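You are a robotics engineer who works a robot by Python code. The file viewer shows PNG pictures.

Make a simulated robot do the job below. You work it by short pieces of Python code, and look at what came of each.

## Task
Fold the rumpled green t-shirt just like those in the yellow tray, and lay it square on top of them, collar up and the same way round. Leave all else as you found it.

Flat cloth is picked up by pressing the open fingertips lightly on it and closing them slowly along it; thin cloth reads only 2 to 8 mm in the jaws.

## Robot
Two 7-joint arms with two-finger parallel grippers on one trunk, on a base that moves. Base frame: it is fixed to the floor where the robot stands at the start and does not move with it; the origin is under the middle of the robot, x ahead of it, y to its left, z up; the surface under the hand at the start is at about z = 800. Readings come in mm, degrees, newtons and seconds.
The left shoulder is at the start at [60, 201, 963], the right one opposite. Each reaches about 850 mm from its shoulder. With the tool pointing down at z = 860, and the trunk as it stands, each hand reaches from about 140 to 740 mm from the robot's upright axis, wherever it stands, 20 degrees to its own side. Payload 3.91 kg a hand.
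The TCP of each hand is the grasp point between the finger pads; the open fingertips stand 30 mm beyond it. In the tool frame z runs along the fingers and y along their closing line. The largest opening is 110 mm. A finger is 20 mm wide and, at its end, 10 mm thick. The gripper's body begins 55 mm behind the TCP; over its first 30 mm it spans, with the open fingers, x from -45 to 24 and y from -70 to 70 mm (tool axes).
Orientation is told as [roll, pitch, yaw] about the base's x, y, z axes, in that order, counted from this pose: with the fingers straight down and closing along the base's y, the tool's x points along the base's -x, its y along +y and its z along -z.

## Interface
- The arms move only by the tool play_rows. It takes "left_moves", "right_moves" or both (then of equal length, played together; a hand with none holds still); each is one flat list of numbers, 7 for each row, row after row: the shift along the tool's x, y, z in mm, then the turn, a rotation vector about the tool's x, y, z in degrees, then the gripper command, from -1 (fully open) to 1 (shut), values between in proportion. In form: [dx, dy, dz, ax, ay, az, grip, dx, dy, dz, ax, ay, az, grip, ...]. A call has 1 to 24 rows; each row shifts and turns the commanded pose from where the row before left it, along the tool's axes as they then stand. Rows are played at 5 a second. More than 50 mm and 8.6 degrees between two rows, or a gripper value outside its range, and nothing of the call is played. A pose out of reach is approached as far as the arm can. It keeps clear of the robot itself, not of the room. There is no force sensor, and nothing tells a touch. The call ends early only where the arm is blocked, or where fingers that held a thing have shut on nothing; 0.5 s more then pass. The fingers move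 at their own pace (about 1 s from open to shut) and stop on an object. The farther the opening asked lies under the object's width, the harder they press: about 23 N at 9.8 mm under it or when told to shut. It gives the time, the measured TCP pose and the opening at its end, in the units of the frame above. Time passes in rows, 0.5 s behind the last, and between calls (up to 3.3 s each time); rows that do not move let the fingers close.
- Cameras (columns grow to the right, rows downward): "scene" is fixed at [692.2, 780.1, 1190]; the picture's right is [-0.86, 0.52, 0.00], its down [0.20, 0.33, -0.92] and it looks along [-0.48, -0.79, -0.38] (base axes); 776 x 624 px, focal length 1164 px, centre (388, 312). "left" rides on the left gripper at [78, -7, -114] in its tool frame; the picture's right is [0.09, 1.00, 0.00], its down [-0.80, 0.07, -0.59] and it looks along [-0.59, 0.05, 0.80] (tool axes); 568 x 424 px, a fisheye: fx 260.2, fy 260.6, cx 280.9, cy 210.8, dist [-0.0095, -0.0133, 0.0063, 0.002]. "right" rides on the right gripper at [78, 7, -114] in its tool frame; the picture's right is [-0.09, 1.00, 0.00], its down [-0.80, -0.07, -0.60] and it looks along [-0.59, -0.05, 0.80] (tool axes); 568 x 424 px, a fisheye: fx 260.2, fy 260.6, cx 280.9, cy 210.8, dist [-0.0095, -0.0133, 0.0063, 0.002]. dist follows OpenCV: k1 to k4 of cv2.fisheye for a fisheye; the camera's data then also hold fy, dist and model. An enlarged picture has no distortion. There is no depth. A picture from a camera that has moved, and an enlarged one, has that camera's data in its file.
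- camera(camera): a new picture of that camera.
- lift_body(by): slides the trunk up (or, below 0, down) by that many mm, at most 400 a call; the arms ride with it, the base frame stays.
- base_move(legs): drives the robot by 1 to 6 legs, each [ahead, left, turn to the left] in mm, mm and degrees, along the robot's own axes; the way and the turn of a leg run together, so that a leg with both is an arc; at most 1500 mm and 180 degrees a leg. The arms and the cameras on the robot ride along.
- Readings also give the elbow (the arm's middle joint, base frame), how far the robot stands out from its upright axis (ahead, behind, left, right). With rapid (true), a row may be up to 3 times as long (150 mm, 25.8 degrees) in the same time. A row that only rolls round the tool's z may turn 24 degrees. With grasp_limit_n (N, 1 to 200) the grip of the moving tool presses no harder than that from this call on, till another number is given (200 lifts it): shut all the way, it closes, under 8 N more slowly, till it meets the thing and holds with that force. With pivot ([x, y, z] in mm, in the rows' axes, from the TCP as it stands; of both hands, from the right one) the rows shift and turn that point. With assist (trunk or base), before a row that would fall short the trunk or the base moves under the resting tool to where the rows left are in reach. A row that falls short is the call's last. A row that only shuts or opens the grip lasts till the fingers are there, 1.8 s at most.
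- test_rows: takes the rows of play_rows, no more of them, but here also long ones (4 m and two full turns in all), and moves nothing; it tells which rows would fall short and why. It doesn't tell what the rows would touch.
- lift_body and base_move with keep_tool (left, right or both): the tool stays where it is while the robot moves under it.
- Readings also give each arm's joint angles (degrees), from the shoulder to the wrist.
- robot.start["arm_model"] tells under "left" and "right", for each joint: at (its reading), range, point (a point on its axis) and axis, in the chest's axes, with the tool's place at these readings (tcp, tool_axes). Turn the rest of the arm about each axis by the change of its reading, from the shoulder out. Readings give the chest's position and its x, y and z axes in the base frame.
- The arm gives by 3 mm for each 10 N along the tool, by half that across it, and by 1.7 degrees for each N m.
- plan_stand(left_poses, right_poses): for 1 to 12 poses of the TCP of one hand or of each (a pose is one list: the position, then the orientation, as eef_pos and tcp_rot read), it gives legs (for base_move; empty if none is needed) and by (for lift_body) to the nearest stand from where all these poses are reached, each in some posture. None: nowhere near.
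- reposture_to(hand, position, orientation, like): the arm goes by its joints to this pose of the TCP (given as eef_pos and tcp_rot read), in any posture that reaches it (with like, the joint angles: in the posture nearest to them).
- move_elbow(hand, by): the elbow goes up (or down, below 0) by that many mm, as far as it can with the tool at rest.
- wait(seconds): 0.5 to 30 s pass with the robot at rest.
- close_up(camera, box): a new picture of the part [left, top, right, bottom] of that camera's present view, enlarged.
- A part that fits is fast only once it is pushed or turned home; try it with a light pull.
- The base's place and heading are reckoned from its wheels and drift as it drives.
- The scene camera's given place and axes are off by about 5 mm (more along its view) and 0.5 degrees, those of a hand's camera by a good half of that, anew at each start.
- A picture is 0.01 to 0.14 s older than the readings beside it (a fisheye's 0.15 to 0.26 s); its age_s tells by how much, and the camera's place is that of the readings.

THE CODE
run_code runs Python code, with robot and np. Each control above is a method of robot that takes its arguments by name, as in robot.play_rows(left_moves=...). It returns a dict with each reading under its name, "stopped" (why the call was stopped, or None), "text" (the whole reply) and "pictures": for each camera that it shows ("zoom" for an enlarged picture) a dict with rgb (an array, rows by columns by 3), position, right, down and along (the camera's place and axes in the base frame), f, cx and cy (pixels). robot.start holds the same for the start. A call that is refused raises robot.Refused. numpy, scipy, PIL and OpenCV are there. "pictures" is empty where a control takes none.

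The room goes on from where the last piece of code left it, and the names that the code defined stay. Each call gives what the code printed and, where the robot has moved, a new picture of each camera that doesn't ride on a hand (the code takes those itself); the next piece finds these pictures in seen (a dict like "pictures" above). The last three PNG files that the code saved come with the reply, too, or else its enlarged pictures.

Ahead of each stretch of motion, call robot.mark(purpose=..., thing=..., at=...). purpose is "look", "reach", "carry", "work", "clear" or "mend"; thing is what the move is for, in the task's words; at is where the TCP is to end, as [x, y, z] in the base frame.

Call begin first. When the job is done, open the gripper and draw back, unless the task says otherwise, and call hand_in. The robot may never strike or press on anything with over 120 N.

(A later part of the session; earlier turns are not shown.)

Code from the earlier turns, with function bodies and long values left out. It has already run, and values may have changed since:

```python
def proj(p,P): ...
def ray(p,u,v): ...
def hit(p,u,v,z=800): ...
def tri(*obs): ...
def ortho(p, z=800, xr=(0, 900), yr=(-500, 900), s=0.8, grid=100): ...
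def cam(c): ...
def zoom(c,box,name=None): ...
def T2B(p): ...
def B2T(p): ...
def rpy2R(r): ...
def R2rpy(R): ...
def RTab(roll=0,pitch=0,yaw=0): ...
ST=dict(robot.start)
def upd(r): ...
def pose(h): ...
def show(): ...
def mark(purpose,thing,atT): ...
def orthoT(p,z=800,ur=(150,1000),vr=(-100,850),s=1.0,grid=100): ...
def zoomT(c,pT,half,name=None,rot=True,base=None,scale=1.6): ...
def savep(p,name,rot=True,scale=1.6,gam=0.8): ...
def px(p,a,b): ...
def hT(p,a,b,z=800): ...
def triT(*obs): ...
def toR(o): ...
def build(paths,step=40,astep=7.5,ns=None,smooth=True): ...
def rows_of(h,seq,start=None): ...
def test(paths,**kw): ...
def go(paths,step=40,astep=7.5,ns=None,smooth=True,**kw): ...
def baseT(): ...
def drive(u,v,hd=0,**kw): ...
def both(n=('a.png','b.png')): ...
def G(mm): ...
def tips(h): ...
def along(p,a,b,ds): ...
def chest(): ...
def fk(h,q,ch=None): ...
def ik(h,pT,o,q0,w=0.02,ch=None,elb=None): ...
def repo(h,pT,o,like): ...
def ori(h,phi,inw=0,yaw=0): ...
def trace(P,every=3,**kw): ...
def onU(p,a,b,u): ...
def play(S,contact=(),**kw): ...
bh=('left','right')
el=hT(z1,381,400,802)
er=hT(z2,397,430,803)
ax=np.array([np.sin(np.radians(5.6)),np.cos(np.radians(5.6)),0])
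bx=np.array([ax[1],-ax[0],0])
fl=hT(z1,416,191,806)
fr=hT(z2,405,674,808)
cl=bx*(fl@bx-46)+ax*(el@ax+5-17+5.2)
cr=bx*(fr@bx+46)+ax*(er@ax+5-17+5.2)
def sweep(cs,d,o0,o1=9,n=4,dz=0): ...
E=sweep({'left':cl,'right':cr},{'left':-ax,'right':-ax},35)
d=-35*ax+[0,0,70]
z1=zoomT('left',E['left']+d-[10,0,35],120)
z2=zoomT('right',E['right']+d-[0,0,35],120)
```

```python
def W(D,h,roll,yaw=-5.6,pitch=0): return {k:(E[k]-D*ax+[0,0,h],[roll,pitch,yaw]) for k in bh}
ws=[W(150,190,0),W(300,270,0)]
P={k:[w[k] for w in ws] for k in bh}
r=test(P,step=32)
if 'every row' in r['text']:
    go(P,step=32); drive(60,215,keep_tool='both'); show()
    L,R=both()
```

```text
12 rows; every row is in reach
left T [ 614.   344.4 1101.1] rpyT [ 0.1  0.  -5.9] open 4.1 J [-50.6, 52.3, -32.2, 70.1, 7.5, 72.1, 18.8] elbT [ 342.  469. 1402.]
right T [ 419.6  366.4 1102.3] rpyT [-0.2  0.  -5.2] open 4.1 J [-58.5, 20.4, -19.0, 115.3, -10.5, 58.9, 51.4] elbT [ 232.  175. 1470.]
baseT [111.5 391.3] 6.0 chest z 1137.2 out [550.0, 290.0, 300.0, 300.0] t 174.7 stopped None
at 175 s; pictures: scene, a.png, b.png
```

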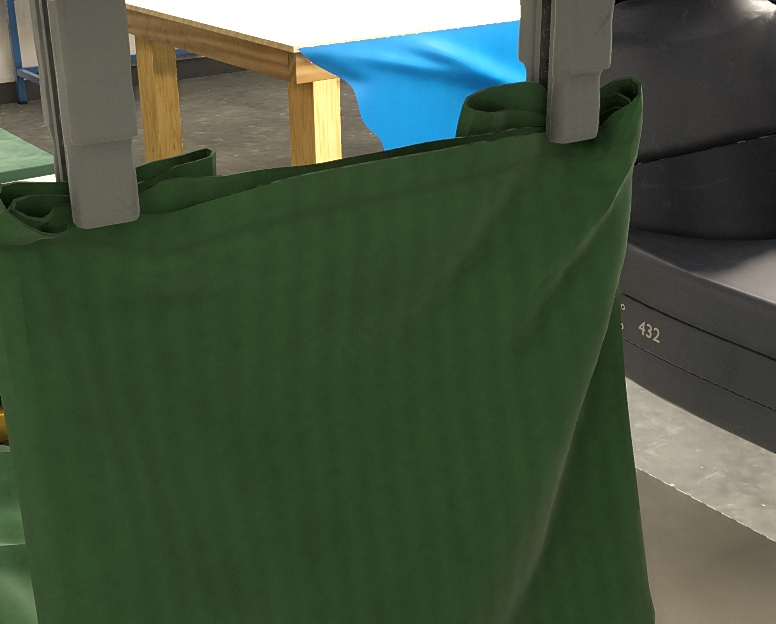

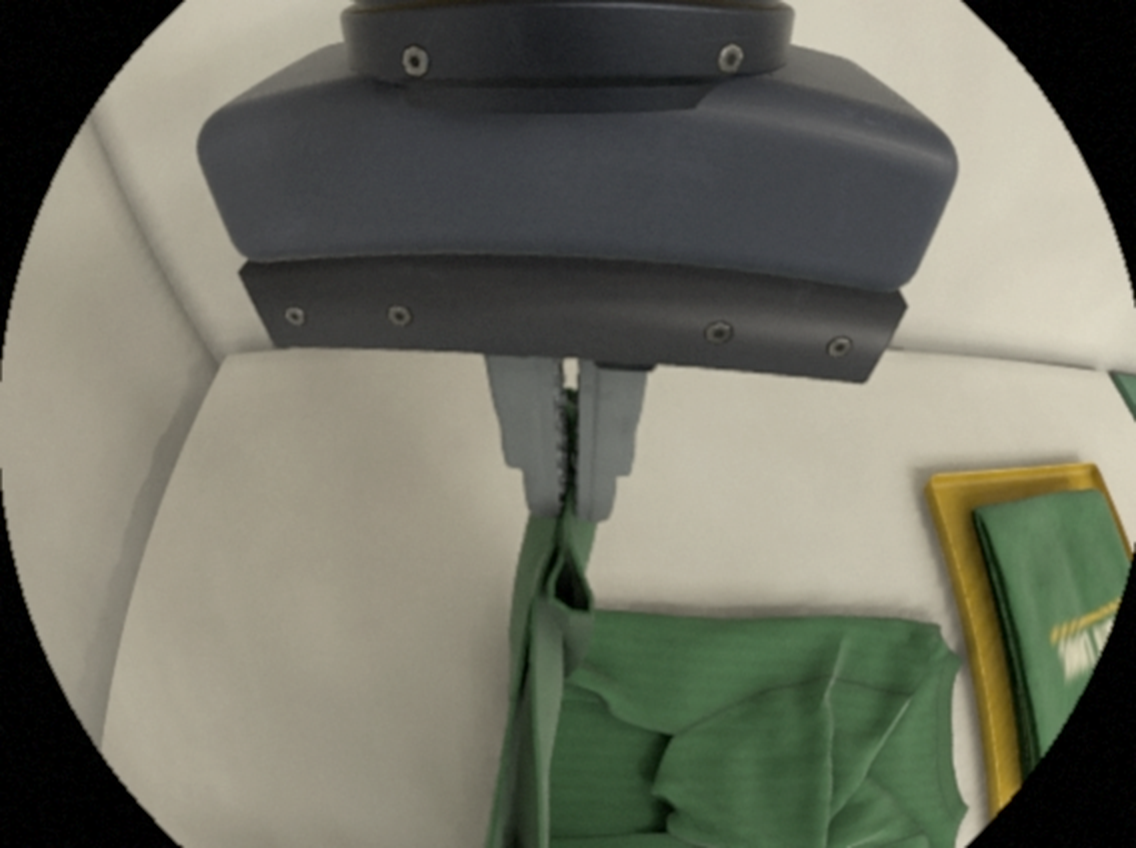

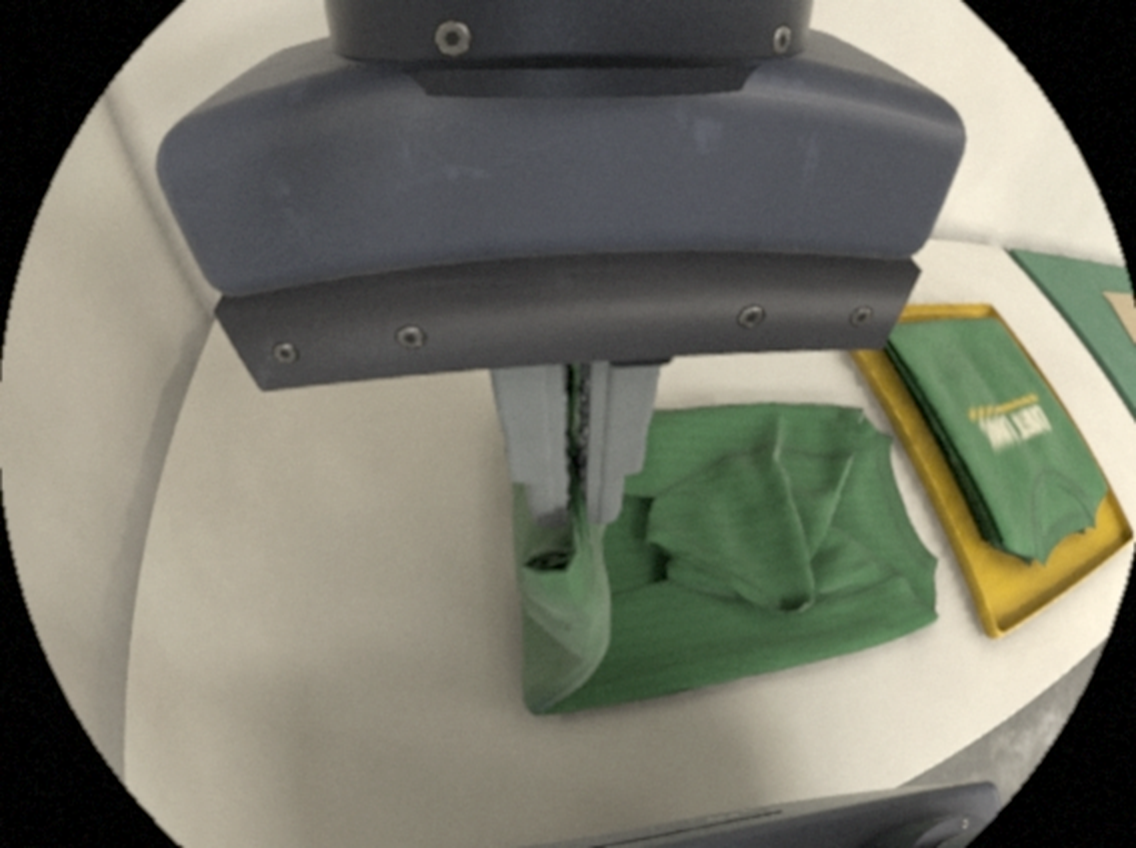

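```python
ws=[W(430,235,3),W(535,140,8),W(585,55,12)]
P={k:[w[k] for w in ws] for k in bh}
trace(P,step=32); r=test(P,step=32)
kw=dict(z=808,ur=(300,760),vr=(-60,450),s=1.6,grid=50)
orthoT(L,**kw).save('a.png');orthoT(R,**kw).save('b.png')
```

```text
left
   [ 607.  265. 1083.] [-54  62 -30  59   9  76  26] 0.0 [ 350.  417. 1367.]
   [ 601.  192. 1053.] [-55  75 -29  42  10  82  34] 0.0 [ 360.  371. 1312.]
   [594. 128. 993.] [-52  95 -29  12  11  94  42] 0.0 [ 382.  333. 1201.]
   [590.  84. 930.] [-52 104 -28   4   8  90  46] 21.1 [ 375.  321. 1146.]
   [588.  61. 887.] [-52 108 -26   4   6  84  48] 36.7 [ 367.  315. 1125.]
right
   [ 412.  286. 1083.] [-52  11 -24 126 -15  54  43] 0.0 [ 210.  121. 1466.]
   [ 405.  212. 1053.] [-42   5 -31 133 -18  48  29] 0.0 [ 192.   91. 1460.]
   [399. 148. 993.] [-24  11 -37 136 -12  32   3] 0.0 [ 229.   98. 1458.]
   [395. 105. 930.] [  5  22 -25 135   2  20 -24] 0.0 [ 296.   70. 1428.]
   [393.  81. 887.] [ 23  29 -15 131   5  14 -36] 0.0 [ 323.   27. 1392.]
14 rows; left hand would fall short: row 10, 11, 12, 13, 14 (row 10: joint 4 at its end (1 is at the shoulder); short by 16.0 mm and 1.0 degrees; no clear posture reaches the last pose from here; it does with the base 0.0 mm ahead and -200.0 to the left; with assist the robot looks for a place from which the rows are in reach)
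at 175 s; pictures: scene, a.png, b.png
```

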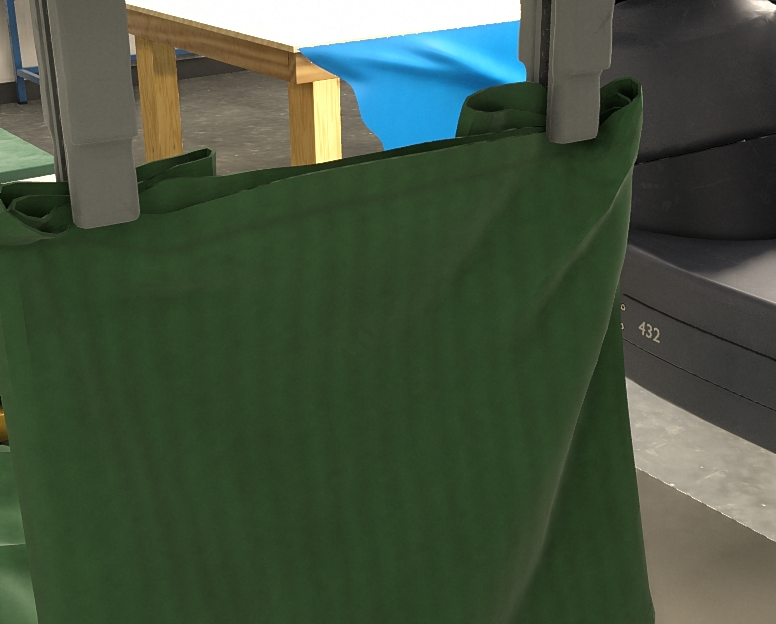

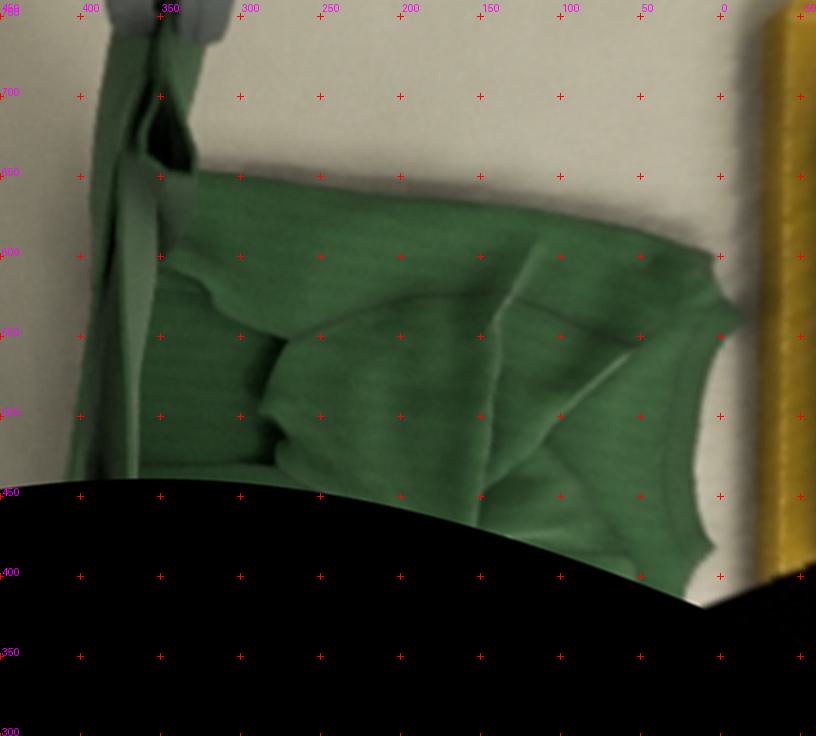

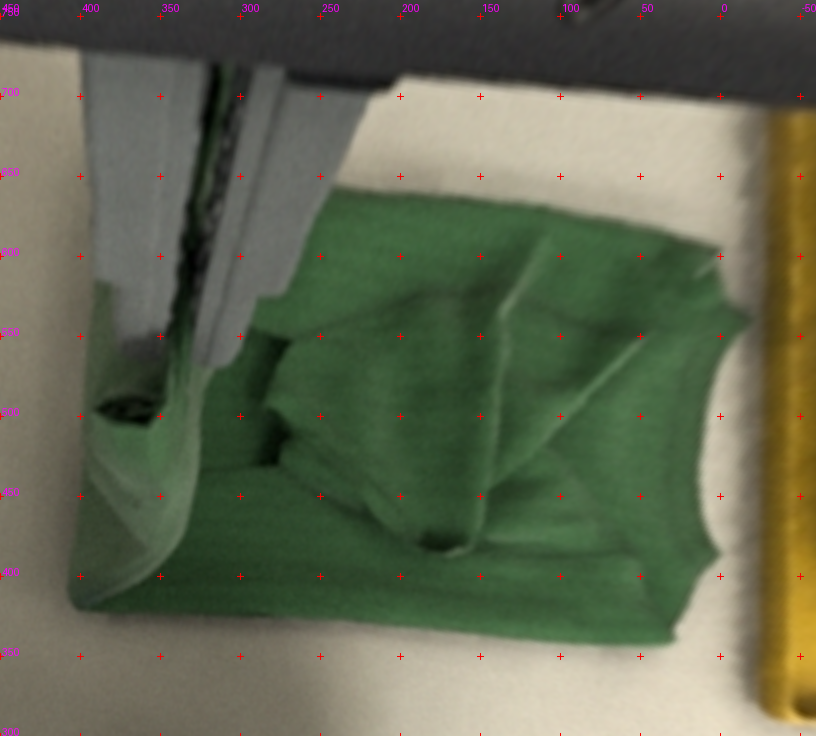

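```python
def drive(u,v,hd=0,**kw):
    b=ST['robot x, y, heading']; d=T2B([u,v,0])[:2]-np.array(b[:2]); a=hd+6-b[2]
    th=np.radians(b[2]+a/2); c,s=np.cos(th),np.sin(th); k=1 if abs(a)<1e-3 else np.radians(a)/2/np.sin(np.radians(a)/2)
    leg=[float(k*(c*d[0]+s*d[1])),float(k*(-s*d[0]+c*d[1])),float(a)]
    r=upd(robot.base_move(legs=[leg],**kw))
    if r['stopped'] or np.linalg.norm(baseT()[0]-[u,v])>15: print(r['text'])
mark('work','hem half of the green t-shirt',[420,366,1102])
drive(70,215,keep_tool='both'); show()
```

```text
clock: 176.5
left_eef_pos: [574.7, 407.1, 1100.9]
left_tcp_rot: [0.0, 0.0, 0.1]
left_opening: 4.1
left_joint angles: [-49.4, 51.2, -32.4, 71.4, 7.0, 71.5, 17.3]
left_elbow: [289.0, 494.0, 1405.0]
right_eef_pos: [379.1, 408.6, 1102.2]
right_tcp_rot: [-0.2, 0.0, 0.8]
right_opening: 4.1
right_joint angles: [-58.9, 22.8, -18.2, 113.0, -9.6, 59.1, 52.2]
right_elbow: [215.0, 196.0, 1469.0]
trunk travel left (down, up): [-581.0, 9.0]
robot x, y, heading: [68.6, 388.6, 5.8]
stands out: [560.0, 290.0, 300.0, 300.0]
chest position: [70.1, 385.3, 1137.2]
chest axes: [[0.9949, 0.1011, -0.0018], [-0.1011, 0.9949, 0.0], [0.0017, 0.0002, 1.0]]
cut short: leg 1
left T [ 614.1  344.8 1100.9] rpyT [ 0.   0.  -5.9] open 4.1 J [-49.4, 51.2, -32.4, 71.4, 7.0, 71.5, 17.3] elbT [ 339.  461. 1405.]
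right T [ 419.7  366.7 1102.2] rpyT [-0.2  0.  -5.2] open 4.1 J [-58.9, 22.8, -18.2, 113.0, -9.6, 59.1, 52.2] elbT [ 234.  172. 1469.]
baseT [108.8 379.3] 5.8 chest z 1137.2 out [560.0, 290.0, 300.0, 300.0] t 176.5 stopped None
at 177 s; pictures: scene
```

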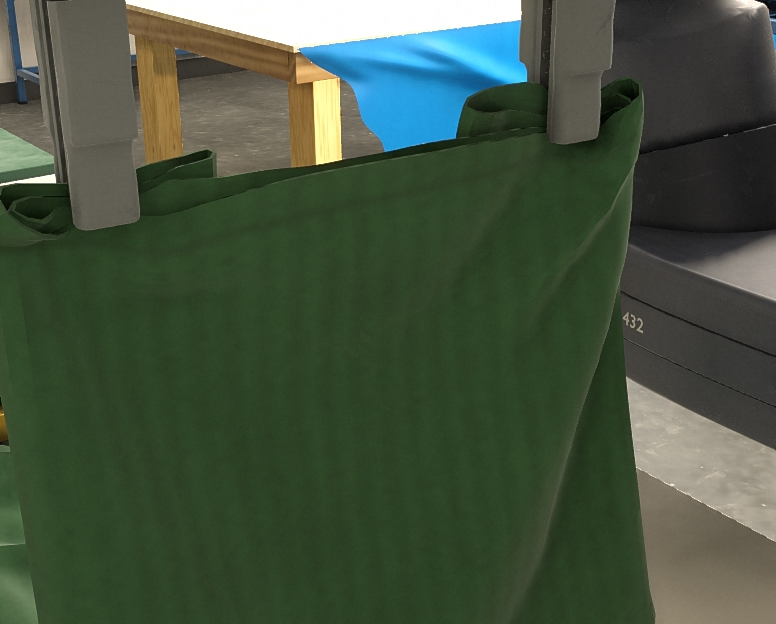

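```python
mark('work','hem half of the green t-shirt',[395,200,1070])
go({k:[(E[k]-300*ax+[8,0,240],[0,0,-5.6])] for k in bh},step=16)
drive(76,214); show()
L,R=both()
```

```text
left T [ 590.6  177.1 1071. ] rpyT [ 0.1  0.  -5.6] open 4.1 J [-47.5, 54.1, -31.6, 71.5, 7.5, 68.2, 17.0] elbT [ 321.  288. 1393.]
right T [ 395.6  198.1 1071.7] rpyT [ 0.1  0.  -5.8] open 4.1 J [-56.5, 26.3, -18.4, 114.9, -9.3, 52.9, 50.9] elbT [ 217.   21. 1465.]
baseT [ 74.8 211. ] 5.8 chest z 1137.2 out [560.0, 290.0, 300.0, 300.0] t 179.7 stopped None
at 180 s; pictures: scene, a.png, b.png
```

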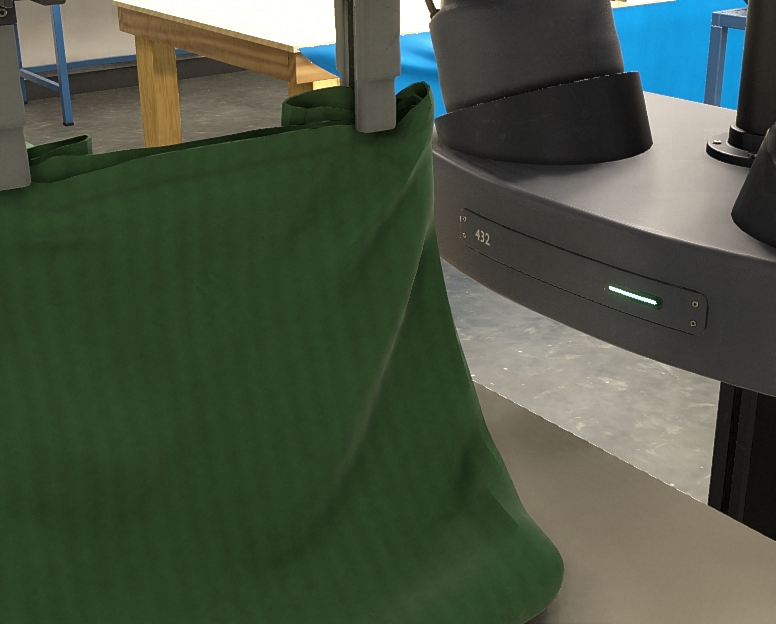

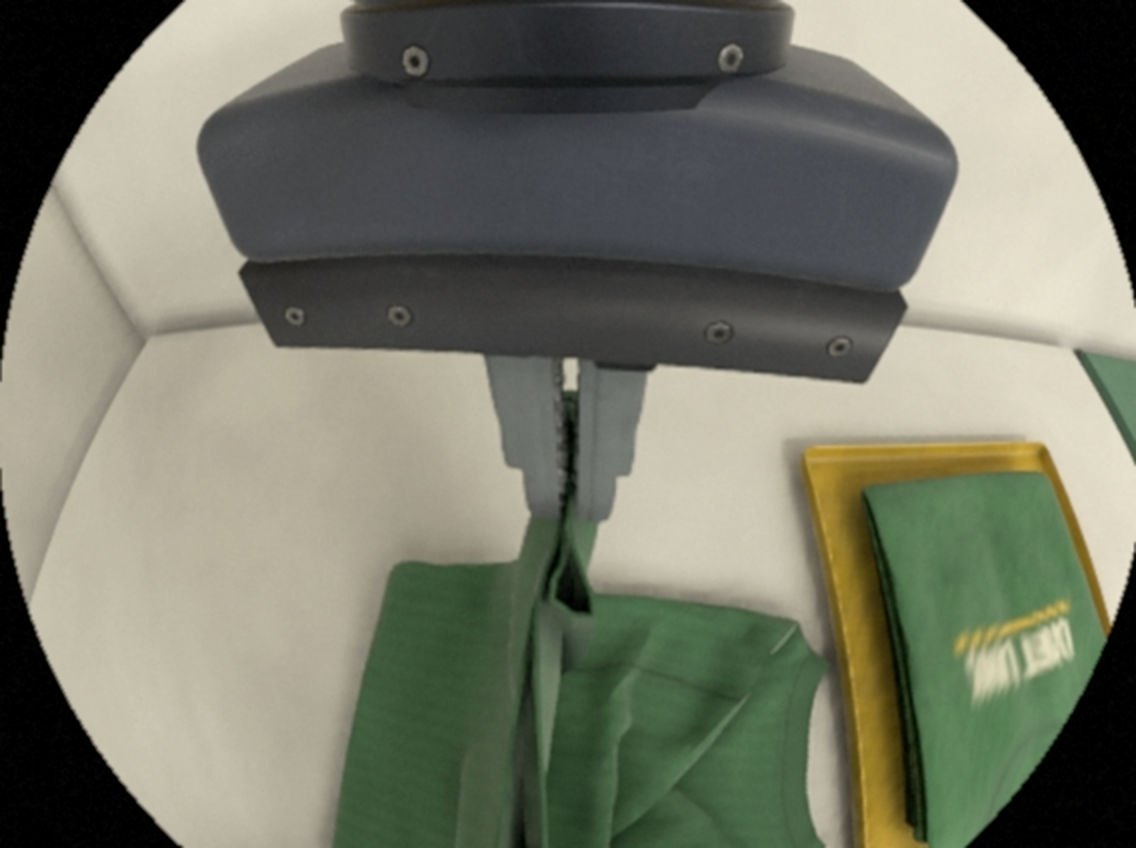

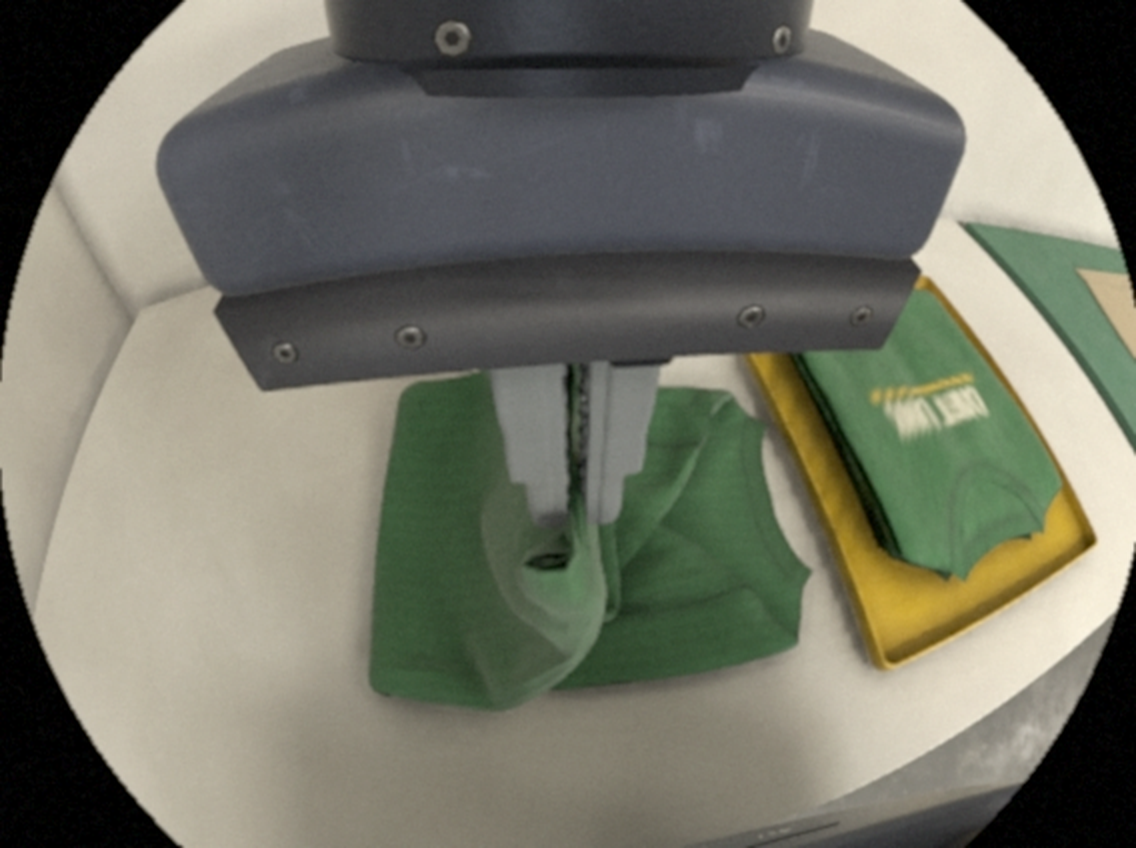

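```python
kw=dict(z=808,ur=(300,760),vr=(-60,450),s=1.6,grid=50)
orthoT(L,**kw).save('a.png');orthoT(R,**kw).save('b.png')
print('far sh',triT((L,797,622),(R,730,391)),hT(L,797,622,806),'far collar',hT(L,827,663,802),hT(R,765,424,802))
print('near sh',hT(R,798,641,806),'near collar',hT(R,812,571,802))
```

```text
far sh (array([597.8,   6.9, 815.9]), array([0.4, 0.4])) [600.    2.7 806. ] far collar [563.4 -19.9 802. ] [563.1 -21.3 802. ]
near sh [359.2  30.  806. ] near collar [412.1  -5.7 802. ]
at 180 s; pictures: a.png, b.png
```

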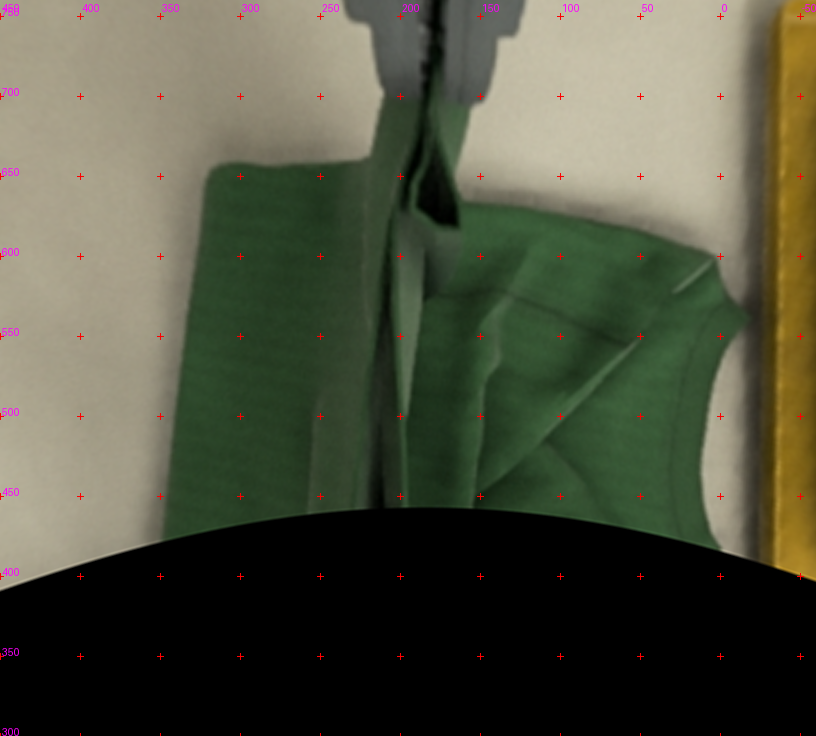

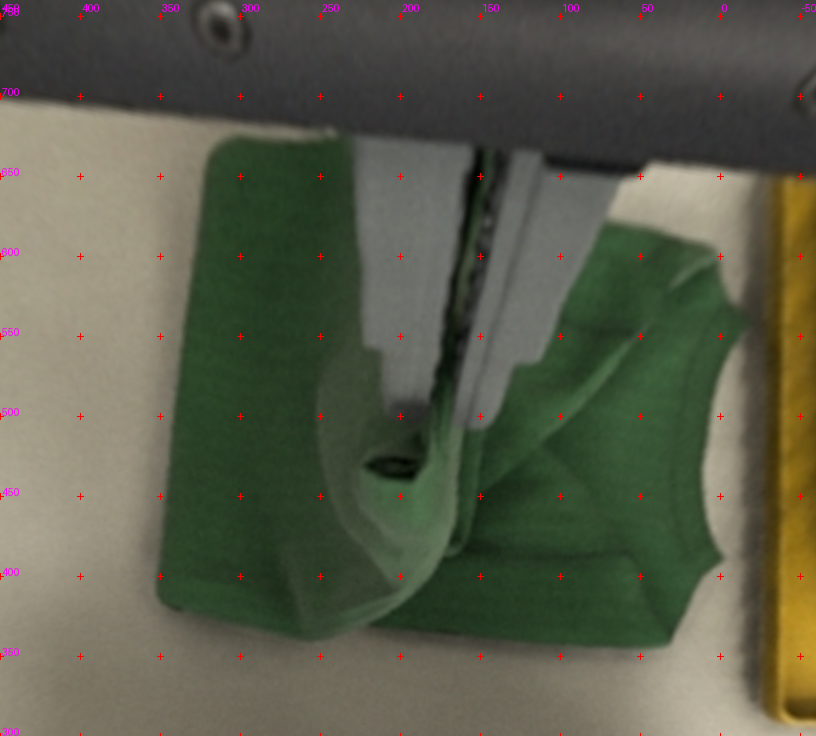

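```python
mark('work','hem half of the green t-shirt',[396,36,842])
go({'left':[([596,140,952],[2,0,-5.6])],'right':[([402,160,952],[2,0,-5.6])]},step=30)
drive(70,150); show()
P={'left':[([591,42,890],[8,0,-5.6]),([590,20,852],[12,0,-5.6])],'right':[([398,61,890],[8,0,-5.6]),([397,39,852],[12,0,-5.6])]}
trace(P,step=22); r=test(P,step=22)
if 'every row' in r['text']:
    go(P,step=22); show()
    L=cam('left');R=cam('right')
    z1=zoomT('left',[585,25,810],130); savep(z1,'a.png',True,1.6,0.6)
    z2=zoomT('right',[395,40,810],130); savep(z2,'b.png',True,1.6,0.6)
```

```text
left T [591.4  78.7 952. ] rpyT [ 1.9 -0.1 -5.5] open 4.1 J [-45.3, 68.6, -28.4, 69.2, 9.0, 57.0, 20.3] elbT [ 351.  181. 1330.]
right T [397.4  98.2 951.2] rpyT [ 2.3  0.  -5.4] open 4.1 J [-43.8, 39.5, -18.2, 124.7, -9.9, 26.0, 43.1] elbT [ 284.   -4. 1433.]
baseT [ 70.7 145.4] 5.8 chest z 1137.2 out [570.0, 290.0, 300.0, 300.0] t 183.5 stopped None
left
   [591.  52. 906.] [-47  78 -29  62   8  58  25] 0.0 [ 358.  145. 1285.]
   [590.  20. 852.] [-47  90 -31  49   7  63  31] 0.0 [ 360.  113. 1220.]
right
   [398.  71. 906.] [-32  44 -15 128 -11  13  36] 0.0 [ 331.  -23. 1407.]
   [397.  39. 852.] [-14  51 -11 129 -17   0  29] 0.0 [ 386.  -68. 1358.]
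6 rows; every row is in reach
left T [589.8  19.7 852.1] rpyT [12.  -0.3 -5.4] open 4.2 J [-47.5, 90.1, -30.2, 49.3, 6.6, 62.8, 32.0] elbT [ 358.  114. 1223.]
right T [396.9  39.2 851.9] rpyT [12.2  0.1 -5.8] open 4.1 J [-13.9, 51.1, -10.5, 129.3, -15.0, -0.2, 27.7] elbT [ 385.  -68. 1359.]
baseT [ 70.7 145.5] 5.8 chest z 1137.3 out [570.0, 290.0, 300.0, 290.0] t 185.5 stopped None
at 186 s; pictures: scene, a.png, b.png
```

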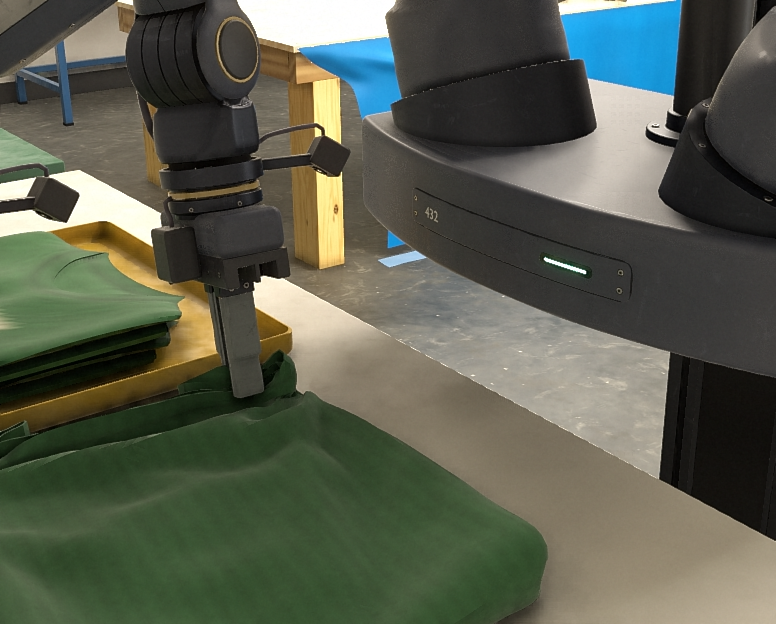

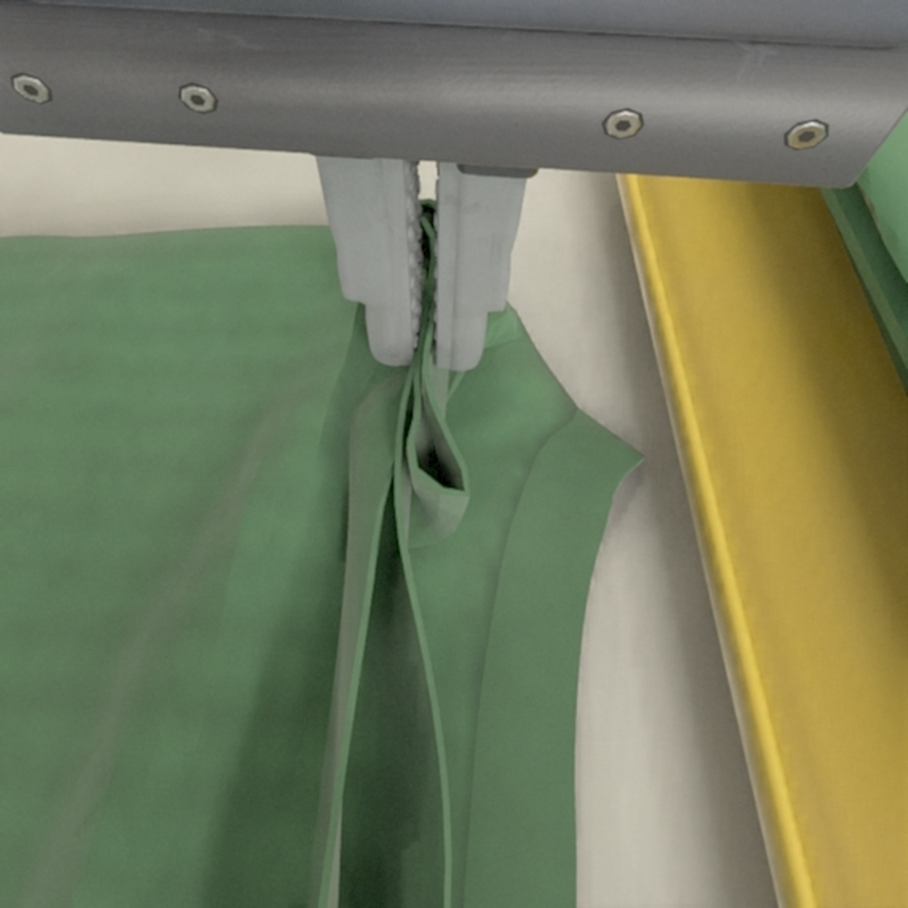

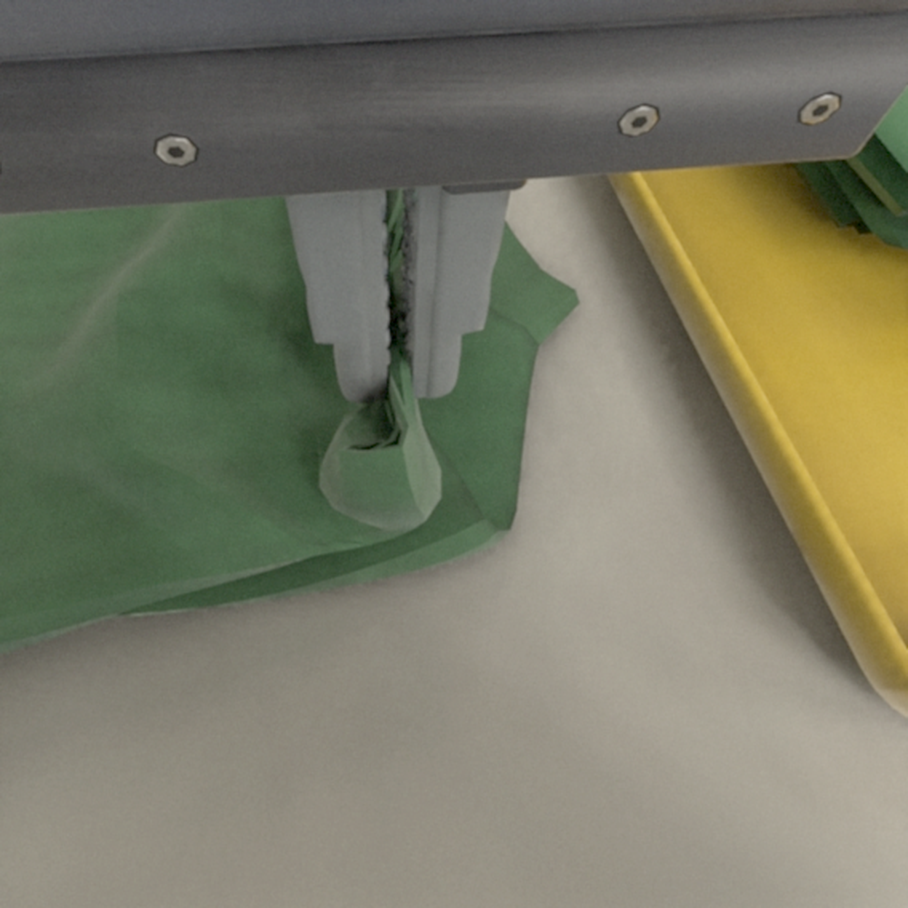

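```python
a={'left':np.array([590,20,844.]),'right':np.array([395,38,844.])}
mark('clear','hem of the green t-shirt',[393,20,885])
go({k:[(a[k],None,None)] for k in bh},step=8)
go({k:[(a[k]-6*ax+[0,0,1],None,G(22))] for k in bh},ns=[2])
go({k:[(a[k]-24*ax+[0,0,4],None,G(26)),(a[k]-22*ax+[0,0,45],[14,0,-5.6],G(46))] for k in bh},step=[9,20]); show()
z1=zoomT('left',[585,30,810],110); savep(z1,'a.png',True,1.6,0.6)
z2=zoomT('right',[390,40,810],110); savep(z2,'b.png',True,1.6,0.6)
z3=zoom('scene',[0,320,380,560]); savep(z3,'c.png',False,1.4,0.55)
```

```text
left T [587.8  -1.3 888.9] rpyT [13.7 -0.2 -5.9] open 46.2 J [-49.4, 89.3, -30.4, 44.2, 5.4, 70.2, 33.7] elbT [ 349.  109. 1229.]
right T [392.4  15.8 889.4] rpyT [14.1 -0.1 -5.4] open 46.4 J [-6.8, 40.7, -6.8, 132.8, -17.5, 5.7, 24.0] elbT [ 348. -117. 1387.]
baseT [ 70.7 145.5] 5.8 chest z 1137.2 out [570.0, 290.0, 300.0, 330.0] t 189.9 stopped None
at 190 s; pictures: scene, a.png, b.png, c.png
```

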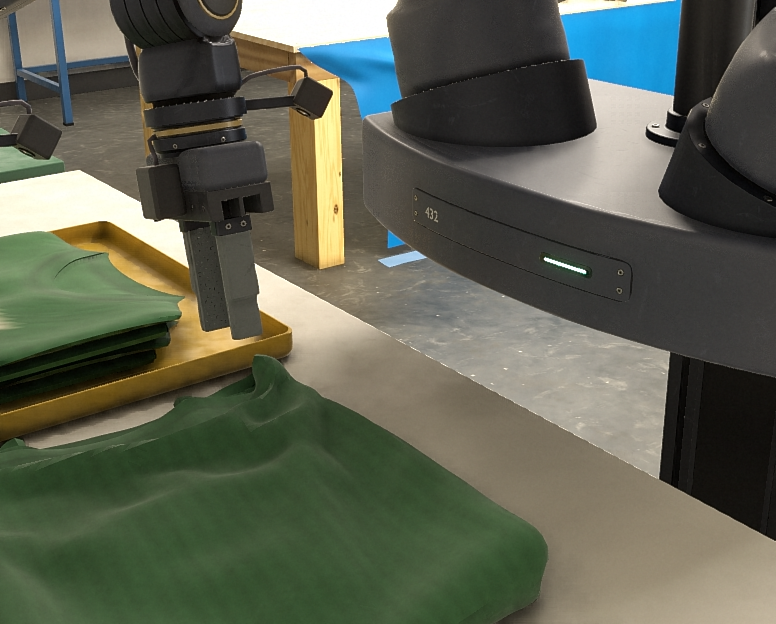

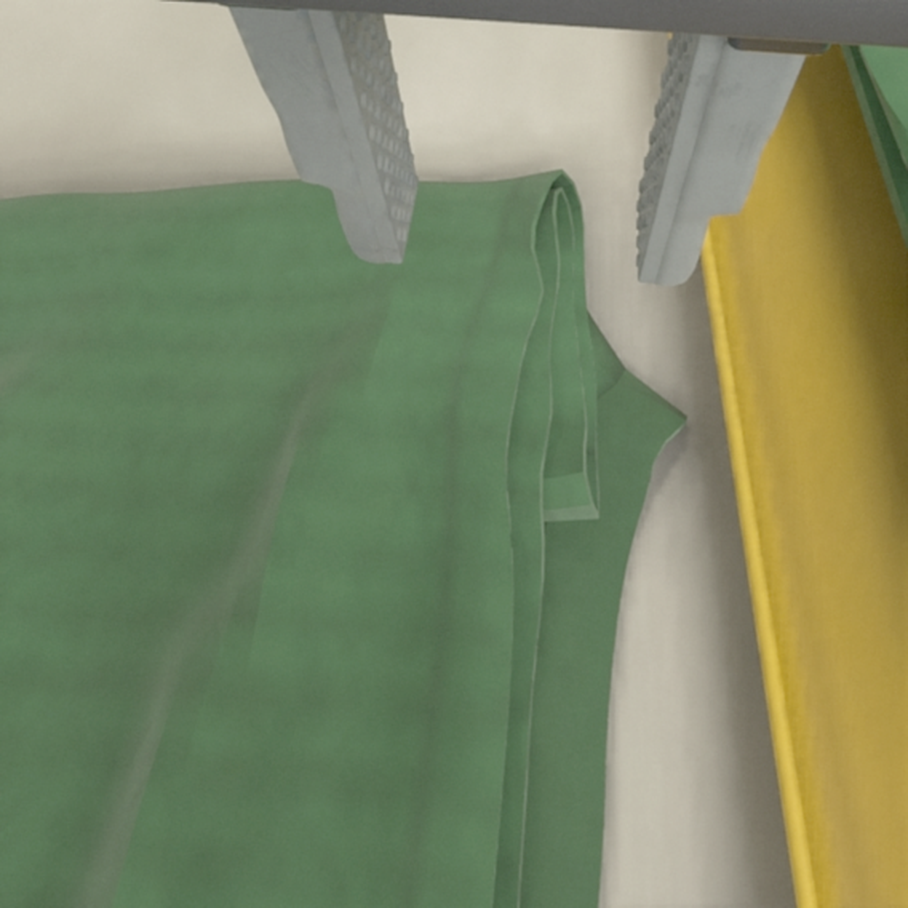

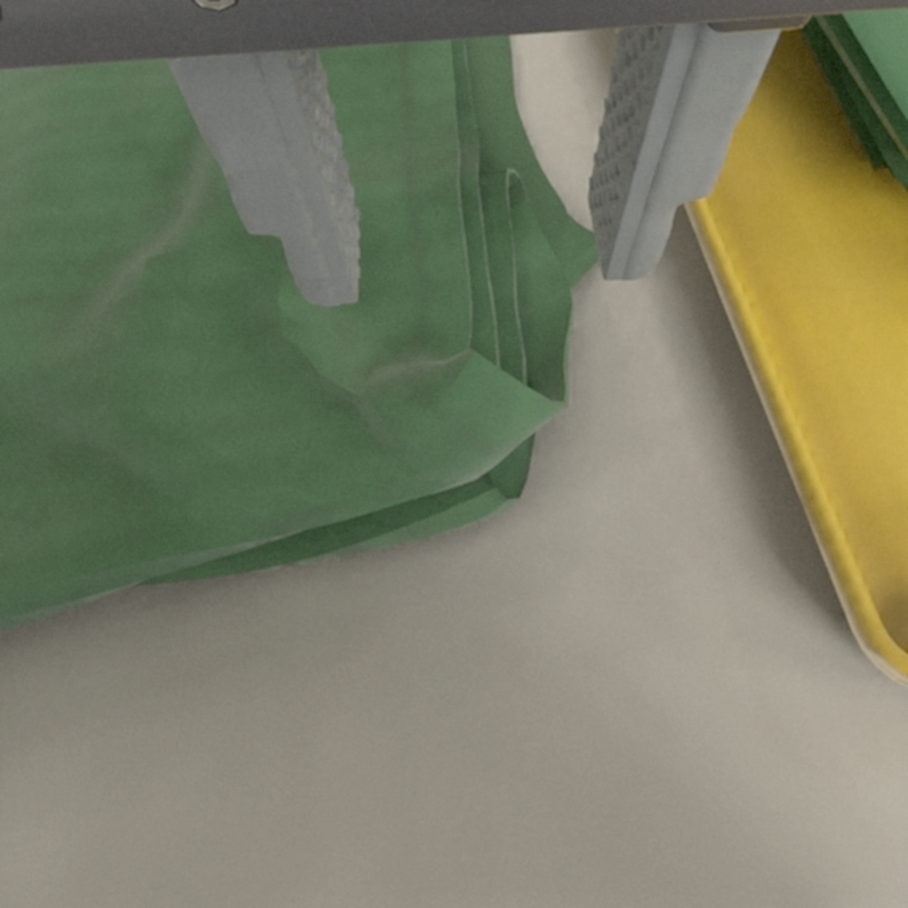

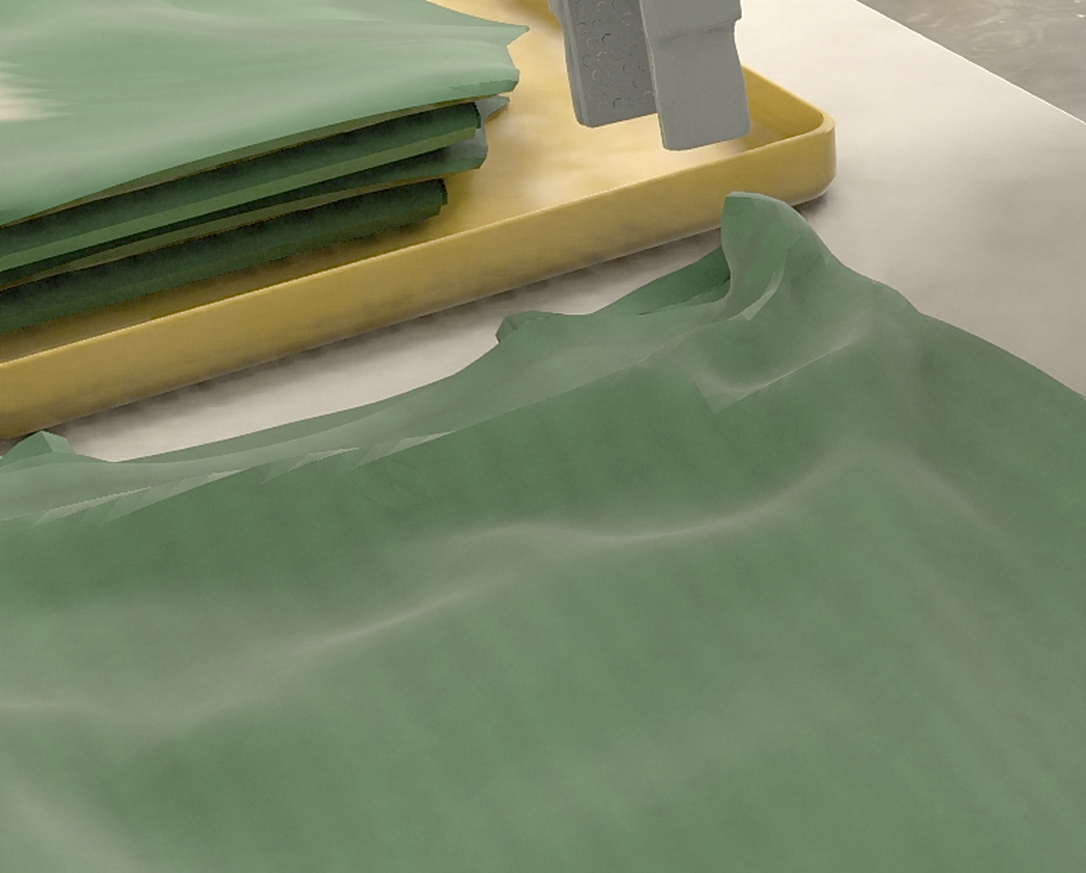

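```python
print('far: flap edge',hT(z1,588,300,814),hT(z1,598,515,812),'top edge',hT(z1,540,300,820),hT(z1,507,470,818),'corner',hT(z1,562,172,820))
print('shoulder',hT(z1,590,318,805),hT(z1,625,372,803),hT(z1,686,418,802),'rim',hT(z1,702,250,818),hT(z1,750,650,818))
print('near: flap edge',hT(z2,570,320,812),'top edge',hT(z2,470,300,820),'corner',hT(z2,567,405,825),triT((z2,567,405),(z3,730,195)))
print('shoulder',hT(z2,520,497,806),hT(z2,534,435,804),hT(z2,573,288,803),hT(z2,598,240,802),'rim',hT(z2,690,210,818),hT(z2,850,620,818))
```

```text
far: flap edge [5.957e+02 7.000e-01 8.140e+02] [546.6   1.8 812. ] top edge [594.3  11.7 820. ] [555.7  20.5 818. ] corner [631.4   4.8 820. ]
shoulder [595.1   1.9 805. ] [580.7  -5.7 803. ] [568.6 -19.  802. ] rim [603.5 -28.9 818. ] [520.9 -25.6 818. ]
near: flap edge [393.7  11.3 812. ] top edge [402.2  33.4 820. ] corner [369.6  16.  825. ] (array([370. ,  15. , 827.4]), array([1.4, 1.4]))
shoulder [358.5  33.  806. ] [371.6  27.1 804. ] [405.9   8.8 803. ] [418.   -1.3 802. ] rim [410.5 -24.9 818. ] [321.3 -23.9 818. ]
at 190 s; pictures: none, as the robot has not moved
```

```python
def pinch_pose(Pi,o,yaw,th=9.6,press=2.5,dz=0,rmax=24):
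    r=min(rmax,np.degrees(np.arcsin(th/(o+10)))); Rm=rpy2R([r,0,yaw])
    p=np.array([Pi[0],Pi[1],800+th-press+dz])-Rm[:,1]*o/2-Rm[:,2]*30
    return p,[r,0,yaw]
PI={'left':(596,36),'right':(386,56)}; O0={'left':43,'right':49}; YW={'left':-3,'right':-8}
mark('reach','folded green t-shirt',pinch_pose(PI['right'],20,-8)[0])
P={k:[pinch_pose(PI[k],O0[k],YW[k],dz=22)+(G(O0[k]),),pinch_pose(PI[k],O0[k],YW[k])+(G(O0[k]),)] for k in bh}
print(P)
for k in bh: print(ik(k,*pinch_pose(PI[k],12,YW[k]),ST[k+'_joint angles']))
go(P,step=[16,8]); show()
z1=zoomT('left',[594,15,808],100); savep(z1,'a.png',True,1.5,0.6)
z2=zoomT('right',[384,32,808],100); savep(z2,'b.png',True,1.5,0.6)
```

```text
{'left': [(array([594.60899789,   9.45809865, 854.70942377]), [np.float64(10.435706938073444), 0, -3], 0.21818181818181814), (array([594.60899789,   9.45809865, 832.70942377]), [np.float64(10.435706938073444), 0, -3], 0.21818181818181814)], 'right': [(array([381.95634506,  27.22790007, 854.71376818]), [np.float64(9.364337729050236), 0, -8], 0.10909090909090913), (array([381.95634506,  27.22790007, 832.71376818]), [np.float64(9.364337729050236), 0, -8], 0.10909090909090913)]}
(array([-45.6, 102. , -34.3,  29.6,   2.3,  79.1,  39.4]), 0.0, array([ 362.,  101., 1152.]))
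(array([  7.4,  54.5,   0.5, 131.3, -22.7,  -9.3,  22.6]), 0.0, array([ 403., -157., 1309.]))
left T [594.5   9.2 835.3] rpyT [10.4  0.1 -2.8] open 43.4 J [-45.3, 93.5, -29.0, 43.7, 7.0, 64.1, 34.7] elbT [ 367.  116. 1201.]
right T [382.1  27.5 835.1] rpyT [ 9.3  0.  -8.1] open 49.1 J [-17.0, 55.1, -14.9, 131.1, -13.2, -5.2, 29.2] elbT [ 395.  -43. 1347.]
baseT [ 70.7 145.5] 5.8 chest z 1137.7 out [580.0, 290.0, 300.0, 290.0] t 191.4 stopped None
at 192 s; pictures: scene, a.png, b.png
```

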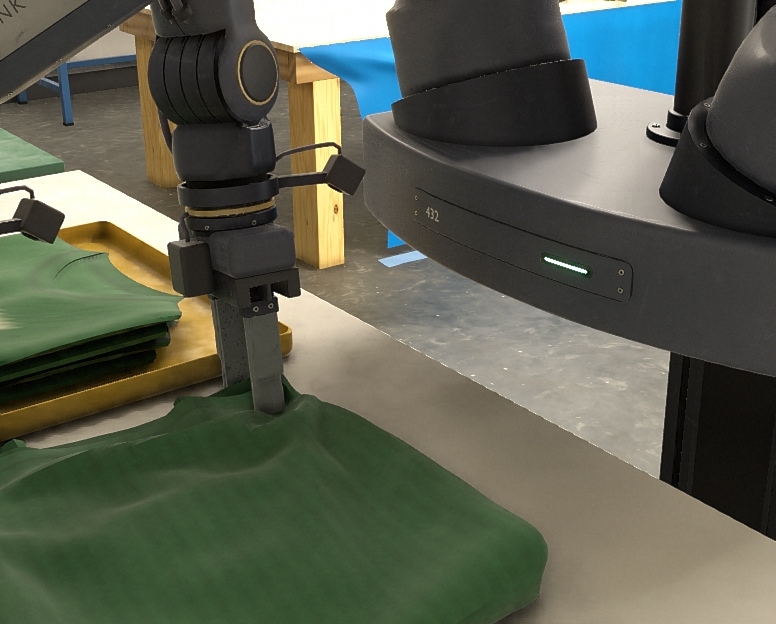

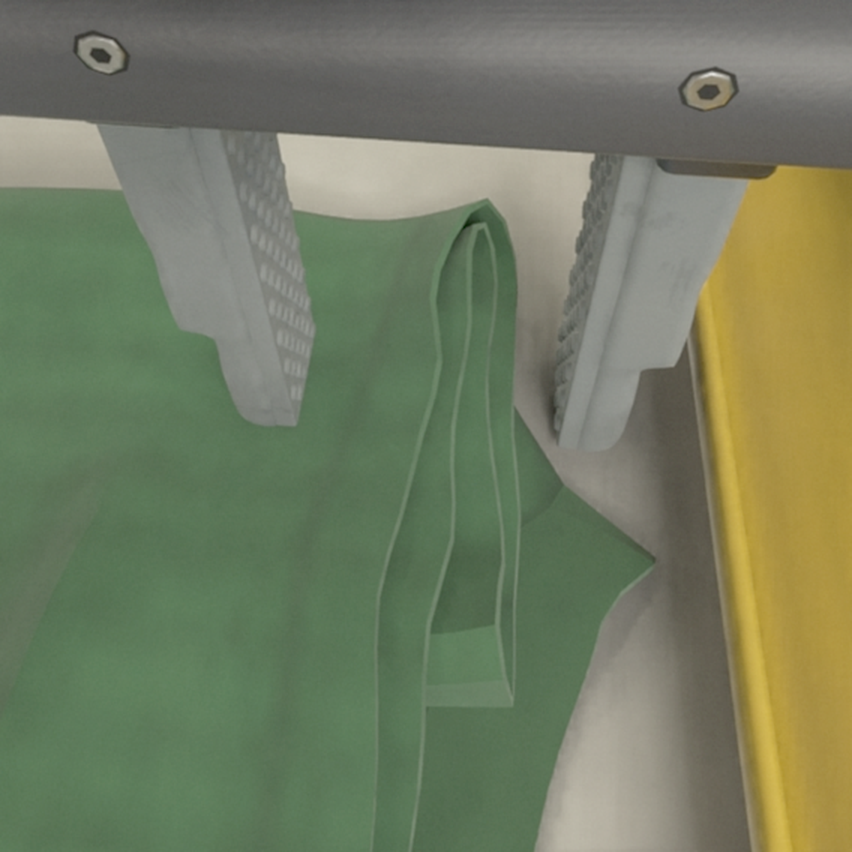

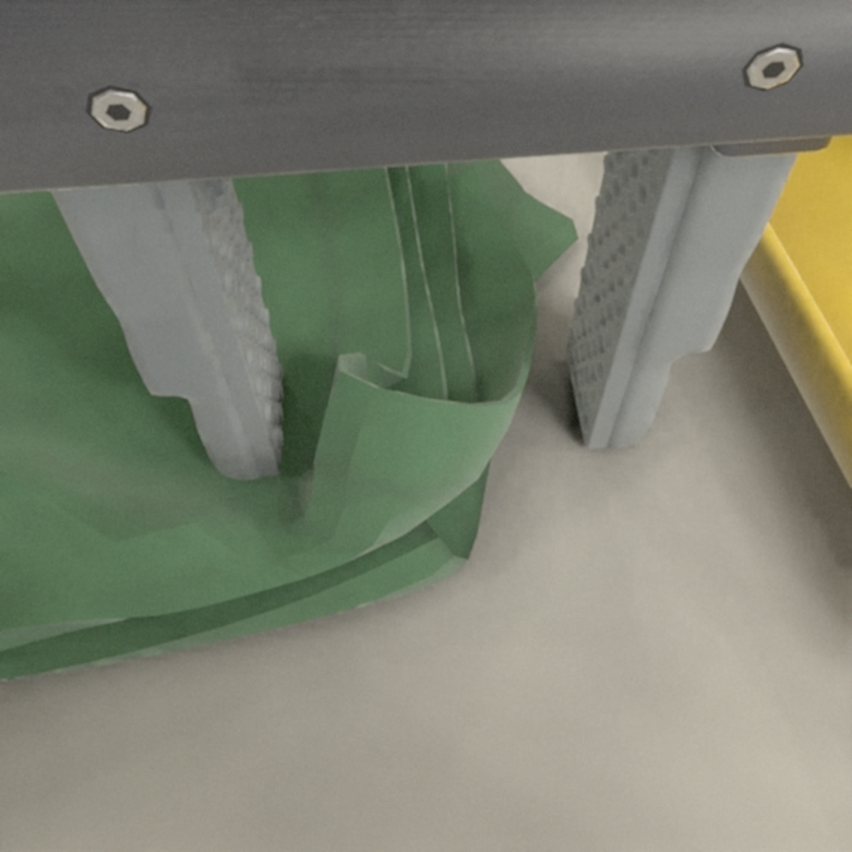

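```python
P={}
for k in bh:
    w=[]
    for o in np.linspace(O0[k],15,5)[1:]: w.append(pinch_pose(PI[k],o,YW[k])+(G(o),))
    w.append(pinch_pose(PI[k],11,YW[k])+(1,)); p,o_=pinch_pose(PI[k],11,YW[k]); w.append((p+[0,0,0.01],o_,1))
    P[k]=w
go(P,ns=[1]*6,smooth=False,contact=bh); upd(robot.wait(seconds=0.5)); show()
E2={k:P[k][-1][0] for k in bh}
z1=zoomT('left',[594,28,815],100); savep(z1,'a.png',True,1.5,0.6)
z2=zoomT('right',[384,48,815],100); savep(z2,'b.png',True,1.5,0.6)
z3=zoom('scene',[130,300,380,500]); savep(z3,'c.png',False,1.2,0.55)
```

```text
left T [595.4  17.8 834.7] rpyT [24.1  0.2 -2.9] open 7.0 J [-45.6, 101.9, -34.0, 29.1, 2.1, 79.9, 39.4] elbT [ 361.  103. 1153.]
right T [384.4  38.9 833.2] rpyT [24.1  0.2 -8.1] open 5.3 J [7.5, 54.2, 0.6, 131.3, -24.2, -9.0, 24.3] elbT [ 401. -156. 1311.]
baseT [ 70.7 145.6] 5.8 chest z 1137.3 out [580.0, 290.0, 300.0, 370.0] t 194.1 stopped None
at 194 s; pictures: scene, a.png, b.png, c.png
```

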